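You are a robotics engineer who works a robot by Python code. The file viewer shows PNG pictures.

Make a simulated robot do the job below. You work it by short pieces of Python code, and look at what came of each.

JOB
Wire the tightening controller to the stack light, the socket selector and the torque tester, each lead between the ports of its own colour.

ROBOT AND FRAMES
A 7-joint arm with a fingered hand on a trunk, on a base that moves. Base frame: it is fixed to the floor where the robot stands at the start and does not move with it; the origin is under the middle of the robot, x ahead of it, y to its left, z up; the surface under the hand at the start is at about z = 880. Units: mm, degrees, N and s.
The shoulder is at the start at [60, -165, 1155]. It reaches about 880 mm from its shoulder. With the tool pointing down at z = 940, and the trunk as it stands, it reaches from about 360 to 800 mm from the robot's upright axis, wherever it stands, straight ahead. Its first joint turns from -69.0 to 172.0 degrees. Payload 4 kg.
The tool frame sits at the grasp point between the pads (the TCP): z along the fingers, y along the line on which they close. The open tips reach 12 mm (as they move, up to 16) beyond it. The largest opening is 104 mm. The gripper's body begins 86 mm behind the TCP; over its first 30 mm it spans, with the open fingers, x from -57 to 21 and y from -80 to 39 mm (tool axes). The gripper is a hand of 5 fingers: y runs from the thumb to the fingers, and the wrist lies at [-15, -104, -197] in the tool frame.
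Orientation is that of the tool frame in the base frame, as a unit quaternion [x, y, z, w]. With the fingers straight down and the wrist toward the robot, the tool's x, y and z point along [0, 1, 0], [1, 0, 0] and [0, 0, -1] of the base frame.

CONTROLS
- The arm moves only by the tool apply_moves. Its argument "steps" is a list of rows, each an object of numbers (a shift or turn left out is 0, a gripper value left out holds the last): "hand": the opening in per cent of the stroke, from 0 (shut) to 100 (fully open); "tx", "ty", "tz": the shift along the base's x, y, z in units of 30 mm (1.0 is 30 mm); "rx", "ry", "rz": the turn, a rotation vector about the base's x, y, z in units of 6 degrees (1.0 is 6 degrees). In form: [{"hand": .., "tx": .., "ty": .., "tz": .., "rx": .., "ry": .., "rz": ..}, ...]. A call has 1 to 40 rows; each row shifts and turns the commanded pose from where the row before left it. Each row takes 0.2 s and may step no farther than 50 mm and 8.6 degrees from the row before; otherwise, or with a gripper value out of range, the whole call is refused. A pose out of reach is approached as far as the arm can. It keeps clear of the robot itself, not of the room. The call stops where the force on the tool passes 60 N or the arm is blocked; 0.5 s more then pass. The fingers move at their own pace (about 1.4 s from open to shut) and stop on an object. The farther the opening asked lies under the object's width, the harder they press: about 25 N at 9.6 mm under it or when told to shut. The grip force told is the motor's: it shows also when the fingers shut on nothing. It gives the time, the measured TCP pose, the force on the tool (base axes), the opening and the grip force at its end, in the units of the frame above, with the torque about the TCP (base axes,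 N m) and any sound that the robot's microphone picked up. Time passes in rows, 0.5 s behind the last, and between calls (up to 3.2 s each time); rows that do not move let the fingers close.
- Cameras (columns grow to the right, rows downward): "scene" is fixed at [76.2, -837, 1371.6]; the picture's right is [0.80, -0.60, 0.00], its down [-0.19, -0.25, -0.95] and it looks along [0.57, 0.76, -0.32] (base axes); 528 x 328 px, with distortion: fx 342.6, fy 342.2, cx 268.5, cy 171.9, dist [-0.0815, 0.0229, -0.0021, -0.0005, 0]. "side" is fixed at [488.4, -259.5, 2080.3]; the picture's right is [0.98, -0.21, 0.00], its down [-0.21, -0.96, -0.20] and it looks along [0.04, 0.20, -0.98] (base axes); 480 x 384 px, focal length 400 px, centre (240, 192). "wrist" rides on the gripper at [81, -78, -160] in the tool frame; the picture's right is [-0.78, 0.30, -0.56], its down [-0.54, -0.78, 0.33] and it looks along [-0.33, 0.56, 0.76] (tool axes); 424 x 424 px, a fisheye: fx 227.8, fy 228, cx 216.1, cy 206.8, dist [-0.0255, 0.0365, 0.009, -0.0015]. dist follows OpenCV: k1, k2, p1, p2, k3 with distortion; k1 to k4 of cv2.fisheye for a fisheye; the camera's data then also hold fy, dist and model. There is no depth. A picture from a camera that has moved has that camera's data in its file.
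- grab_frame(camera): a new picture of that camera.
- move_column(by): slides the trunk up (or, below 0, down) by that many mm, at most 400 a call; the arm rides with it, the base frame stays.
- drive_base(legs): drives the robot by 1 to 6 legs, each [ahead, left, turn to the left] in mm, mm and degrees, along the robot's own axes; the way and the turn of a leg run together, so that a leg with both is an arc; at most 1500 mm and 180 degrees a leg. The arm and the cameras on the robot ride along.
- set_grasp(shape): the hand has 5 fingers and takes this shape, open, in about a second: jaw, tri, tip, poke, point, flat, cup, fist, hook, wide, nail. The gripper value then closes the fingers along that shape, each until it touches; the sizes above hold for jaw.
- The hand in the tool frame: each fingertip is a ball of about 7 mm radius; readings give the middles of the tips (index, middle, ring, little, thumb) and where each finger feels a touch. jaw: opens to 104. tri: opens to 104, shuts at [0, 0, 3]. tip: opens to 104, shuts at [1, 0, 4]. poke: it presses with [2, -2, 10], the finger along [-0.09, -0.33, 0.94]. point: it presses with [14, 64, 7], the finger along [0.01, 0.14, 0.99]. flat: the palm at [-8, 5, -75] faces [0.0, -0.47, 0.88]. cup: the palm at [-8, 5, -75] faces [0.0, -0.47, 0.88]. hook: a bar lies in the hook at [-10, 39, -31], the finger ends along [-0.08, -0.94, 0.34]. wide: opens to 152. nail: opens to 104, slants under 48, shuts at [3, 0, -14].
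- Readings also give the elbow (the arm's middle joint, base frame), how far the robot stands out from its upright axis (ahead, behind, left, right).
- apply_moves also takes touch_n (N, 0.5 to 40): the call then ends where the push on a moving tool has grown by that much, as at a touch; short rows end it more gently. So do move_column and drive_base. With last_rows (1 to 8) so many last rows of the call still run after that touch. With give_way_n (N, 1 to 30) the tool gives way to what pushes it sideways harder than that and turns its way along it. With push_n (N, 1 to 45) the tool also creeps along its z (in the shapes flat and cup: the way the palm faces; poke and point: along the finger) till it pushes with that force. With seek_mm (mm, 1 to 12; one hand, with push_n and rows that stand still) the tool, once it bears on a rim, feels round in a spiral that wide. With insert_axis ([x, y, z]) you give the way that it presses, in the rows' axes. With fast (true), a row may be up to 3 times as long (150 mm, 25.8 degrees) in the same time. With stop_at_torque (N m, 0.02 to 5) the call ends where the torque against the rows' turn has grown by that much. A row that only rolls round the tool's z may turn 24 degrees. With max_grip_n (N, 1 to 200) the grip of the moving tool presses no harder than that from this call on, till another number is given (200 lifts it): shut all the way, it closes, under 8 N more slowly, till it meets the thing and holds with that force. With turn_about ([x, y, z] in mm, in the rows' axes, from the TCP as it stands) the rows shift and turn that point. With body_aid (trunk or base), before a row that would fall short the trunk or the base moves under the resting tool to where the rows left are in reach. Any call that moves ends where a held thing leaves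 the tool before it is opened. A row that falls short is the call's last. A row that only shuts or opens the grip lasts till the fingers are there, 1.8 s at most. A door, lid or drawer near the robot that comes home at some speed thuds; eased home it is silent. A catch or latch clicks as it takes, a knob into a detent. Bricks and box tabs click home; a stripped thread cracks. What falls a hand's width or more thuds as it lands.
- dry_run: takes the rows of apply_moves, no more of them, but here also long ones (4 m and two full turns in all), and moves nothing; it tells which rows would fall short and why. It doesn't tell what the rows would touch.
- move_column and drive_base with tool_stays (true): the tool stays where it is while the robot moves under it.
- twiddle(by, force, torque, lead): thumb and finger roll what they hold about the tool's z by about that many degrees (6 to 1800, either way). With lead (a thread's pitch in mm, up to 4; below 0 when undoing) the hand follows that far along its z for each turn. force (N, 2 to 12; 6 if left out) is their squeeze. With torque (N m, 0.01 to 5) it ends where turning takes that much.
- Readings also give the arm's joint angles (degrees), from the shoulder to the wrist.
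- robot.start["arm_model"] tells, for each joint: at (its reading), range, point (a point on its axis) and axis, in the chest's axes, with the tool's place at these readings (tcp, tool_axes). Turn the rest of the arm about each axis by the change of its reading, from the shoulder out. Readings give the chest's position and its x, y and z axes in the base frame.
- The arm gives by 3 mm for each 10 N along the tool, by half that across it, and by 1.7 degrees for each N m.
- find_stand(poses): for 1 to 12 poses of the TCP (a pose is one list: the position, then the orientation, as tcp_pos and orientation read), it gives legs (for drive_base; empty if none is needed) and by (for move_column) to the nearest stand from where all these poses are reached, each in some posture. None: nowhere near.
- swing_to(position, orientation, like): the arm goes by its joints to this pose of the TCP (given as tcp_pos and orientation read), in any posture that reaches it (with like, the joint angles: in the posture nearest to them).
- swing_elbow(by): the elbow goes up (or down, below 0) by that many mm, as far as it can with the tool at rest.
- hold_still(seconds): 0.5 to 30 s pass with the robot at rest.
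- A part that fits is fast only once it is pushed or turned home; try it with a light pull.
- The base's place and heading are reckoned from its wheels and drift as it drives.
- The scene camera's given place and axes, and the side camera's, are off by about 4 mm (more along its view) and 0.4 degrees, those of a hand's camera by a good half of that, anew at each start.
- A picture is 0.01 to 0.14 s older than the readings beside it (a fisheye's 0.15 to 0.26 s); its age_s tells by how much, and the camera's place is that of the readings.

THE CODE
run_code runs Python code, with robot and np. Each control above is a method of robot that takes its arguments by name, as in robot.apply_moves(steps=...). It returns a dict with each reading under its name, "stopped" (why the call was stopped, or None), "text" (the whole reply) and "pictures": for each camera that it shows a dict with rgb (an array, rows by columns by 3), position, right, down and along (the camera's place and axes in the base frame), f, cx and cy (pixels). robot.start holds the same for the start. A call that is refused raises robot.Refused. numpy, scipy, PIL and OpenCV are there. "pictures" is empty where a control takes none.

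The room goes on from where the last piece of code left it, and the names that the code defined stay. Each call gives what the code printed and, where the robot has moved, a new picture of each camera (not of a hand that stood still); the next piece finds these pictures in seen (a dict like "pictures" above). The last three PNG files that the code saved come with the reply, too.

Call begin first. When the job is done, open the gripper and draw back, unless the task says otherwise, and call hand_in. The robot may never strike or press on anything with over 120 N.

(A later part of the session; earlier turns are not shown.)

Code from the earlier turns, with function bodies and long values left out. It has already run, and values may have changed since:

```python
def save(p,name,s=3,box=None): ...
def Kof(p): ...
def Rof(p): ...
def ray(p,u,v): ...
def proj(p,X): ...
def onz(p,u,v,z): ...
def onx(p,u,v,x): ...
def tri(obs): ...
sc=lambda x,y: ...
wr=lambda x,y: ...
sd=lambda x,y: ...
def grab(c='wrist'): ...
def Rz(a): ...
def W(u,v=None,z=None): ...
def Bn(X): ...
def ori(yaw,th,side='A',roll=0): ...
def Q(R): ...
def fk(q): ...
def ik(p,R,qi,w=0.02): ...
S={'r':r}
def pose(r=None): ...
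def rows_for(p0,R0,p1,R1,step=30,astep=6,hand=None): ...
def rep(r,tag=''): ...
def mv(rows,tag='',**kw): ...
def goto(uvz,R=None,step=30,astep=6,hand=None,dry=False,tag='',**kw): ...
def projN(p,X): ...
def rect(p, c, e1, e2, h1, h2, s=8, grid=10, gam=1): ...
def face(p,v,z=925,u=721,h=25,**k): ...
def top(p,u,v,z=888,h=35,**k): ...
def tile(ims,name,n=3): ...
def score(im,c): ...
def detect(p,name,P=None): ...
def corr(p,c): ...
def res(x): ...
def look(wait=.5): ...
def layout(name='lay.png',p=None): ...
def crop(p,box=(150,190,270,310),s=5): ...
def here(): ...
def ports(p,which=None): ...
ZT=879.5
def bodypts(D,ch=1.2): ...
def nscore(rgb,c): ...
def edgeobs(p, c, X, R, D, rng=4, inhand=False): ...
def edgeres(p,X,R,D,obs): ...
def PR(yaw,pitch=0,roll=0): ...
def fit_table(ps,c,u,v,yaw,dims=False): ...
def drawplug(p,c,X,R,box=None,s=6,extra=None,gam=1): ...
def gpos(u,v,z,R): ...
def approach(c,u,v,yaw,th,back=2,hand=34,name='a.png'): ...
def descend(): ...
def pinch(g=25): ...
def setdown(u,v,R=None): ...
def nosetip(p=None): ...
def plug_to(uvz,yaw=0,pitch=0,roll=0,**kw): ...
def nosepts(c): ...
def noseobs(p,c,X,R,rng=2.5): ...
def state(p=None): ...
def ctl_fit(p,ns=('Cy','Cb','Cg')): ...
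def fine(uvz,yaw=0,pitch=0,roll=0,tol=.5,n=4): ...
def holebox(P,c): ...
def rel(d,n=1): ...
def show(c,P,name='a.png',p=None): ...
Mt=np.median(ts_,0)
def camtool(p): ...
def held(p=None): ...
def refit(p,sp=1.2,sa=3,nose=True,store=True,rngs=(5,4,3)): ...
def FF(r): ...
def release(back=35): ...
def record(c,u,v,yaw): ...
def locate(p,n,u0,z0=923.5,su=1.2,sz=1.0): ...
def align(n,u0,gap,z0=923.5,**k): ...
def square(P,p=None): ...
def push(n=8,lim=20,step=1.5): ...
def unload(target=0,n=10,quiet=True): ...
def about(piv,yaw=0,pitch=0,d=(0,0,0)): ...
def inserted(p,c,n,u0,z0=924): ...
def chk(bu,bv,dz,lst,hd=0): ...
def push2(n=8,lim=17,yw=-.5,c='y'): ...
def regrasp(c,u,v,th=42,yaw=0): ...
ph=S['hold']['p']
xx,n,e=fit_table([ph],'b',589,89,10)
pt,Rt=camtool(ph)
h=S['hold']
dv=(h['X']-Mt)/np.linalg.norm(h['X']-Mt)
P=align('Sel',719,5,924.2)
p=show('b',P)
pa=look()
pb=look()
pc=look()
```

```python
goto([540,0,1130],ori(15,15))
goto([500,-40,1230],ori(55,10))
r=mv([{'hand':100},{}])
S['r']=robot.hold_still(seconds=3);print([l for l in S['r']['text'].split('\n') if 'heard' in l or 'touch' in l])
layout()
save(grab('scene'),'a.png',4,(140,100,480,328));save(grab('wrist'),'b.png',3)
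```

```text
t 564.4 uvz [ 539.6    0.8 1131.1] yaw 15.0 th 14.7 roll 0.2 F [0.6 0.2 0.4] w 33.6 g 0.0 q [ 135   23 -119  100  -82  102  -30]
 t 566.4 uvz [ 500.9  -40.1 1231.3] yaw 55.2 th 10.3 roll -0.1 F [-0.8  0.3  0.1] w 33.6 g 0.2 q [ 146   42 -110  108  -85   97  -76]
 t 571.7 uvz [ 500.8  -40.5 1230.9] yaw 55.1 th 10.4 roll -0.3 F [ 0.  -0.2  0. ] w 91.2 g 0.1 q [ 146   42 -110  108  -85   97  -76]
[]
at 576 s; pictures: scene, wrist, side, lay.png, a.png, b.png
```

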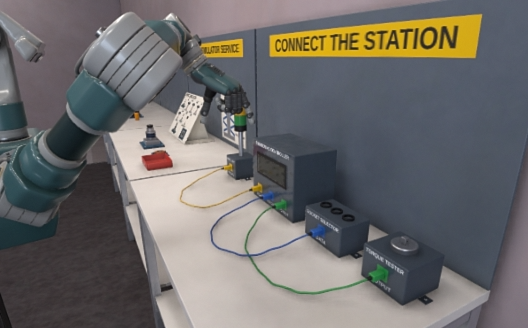

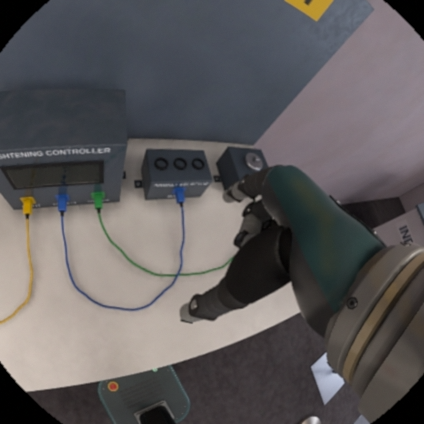

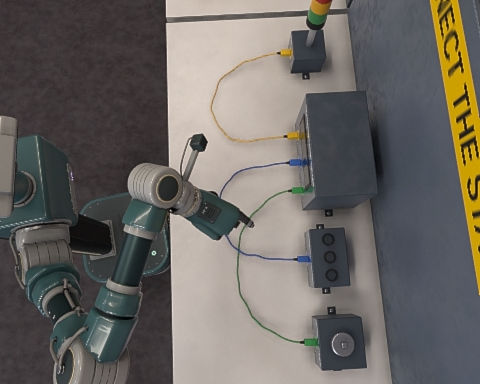

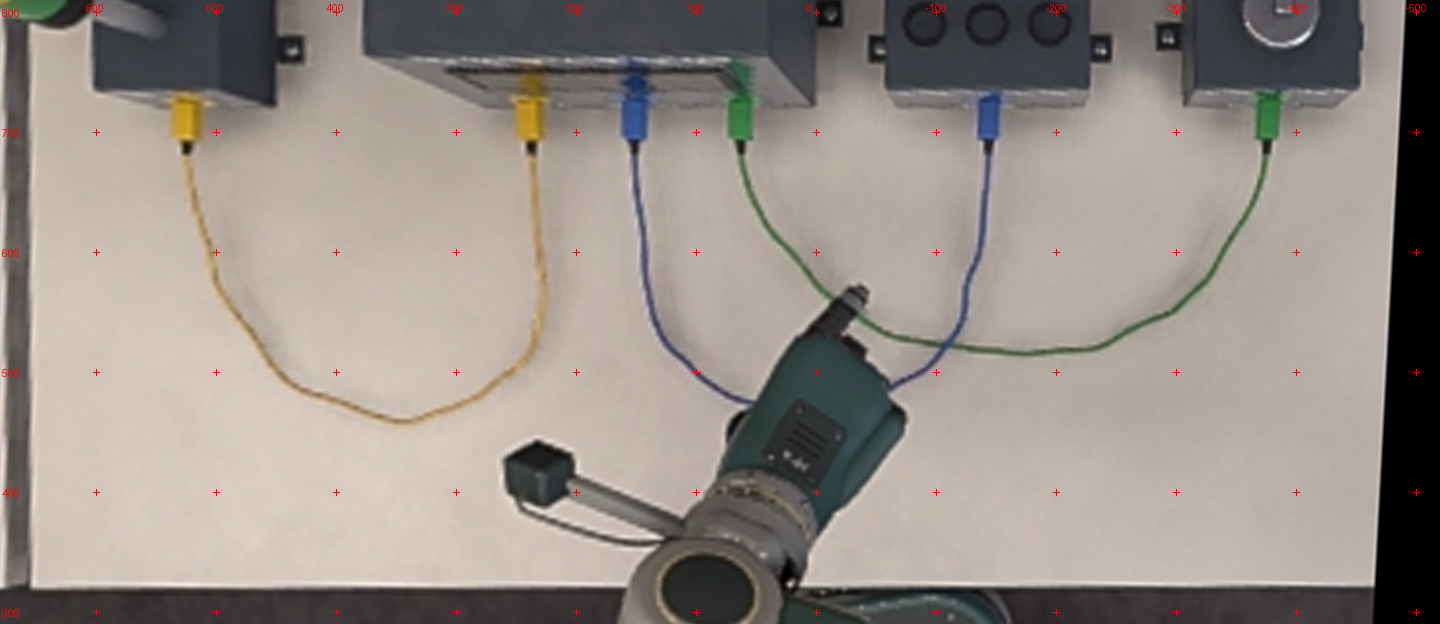

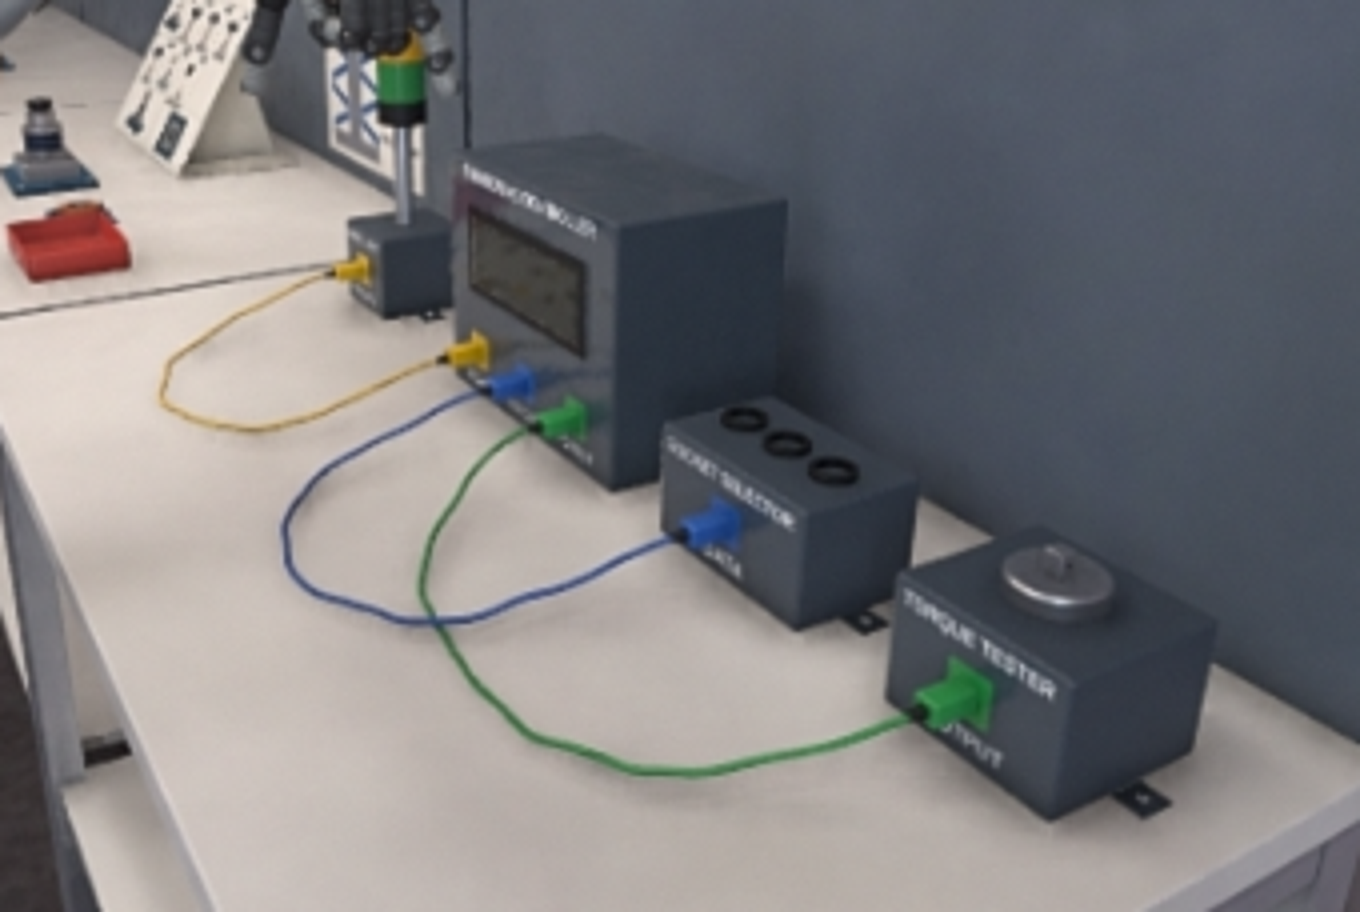

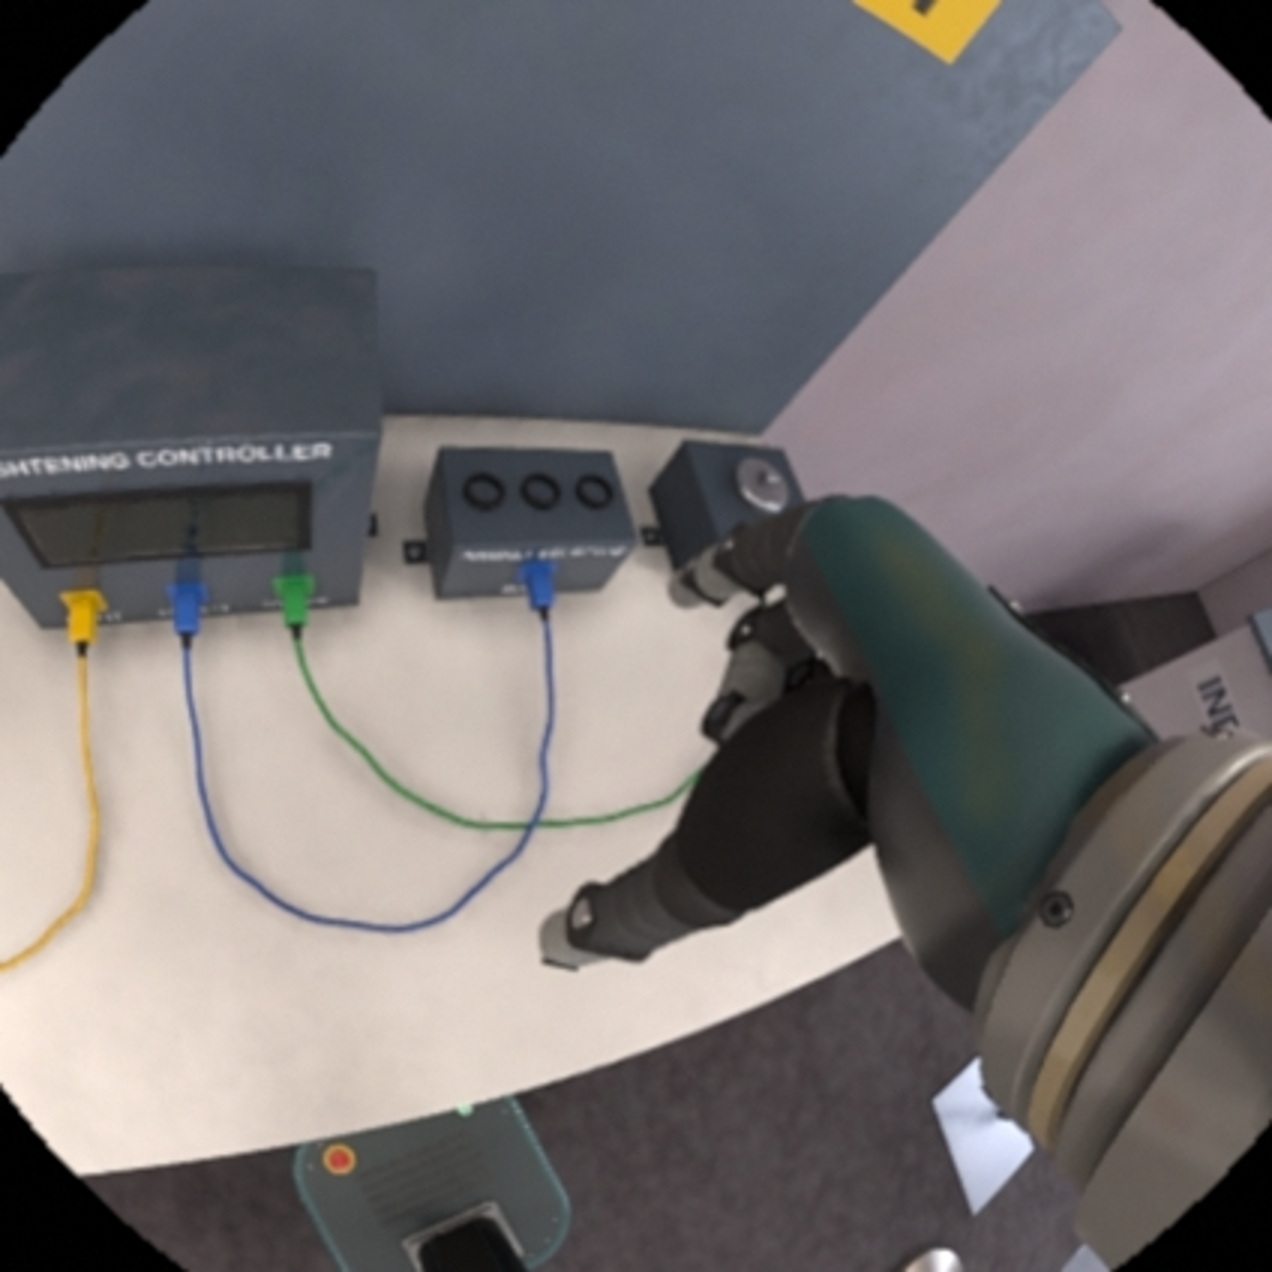

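Request:
hand_in()

```text
Handed in.
```

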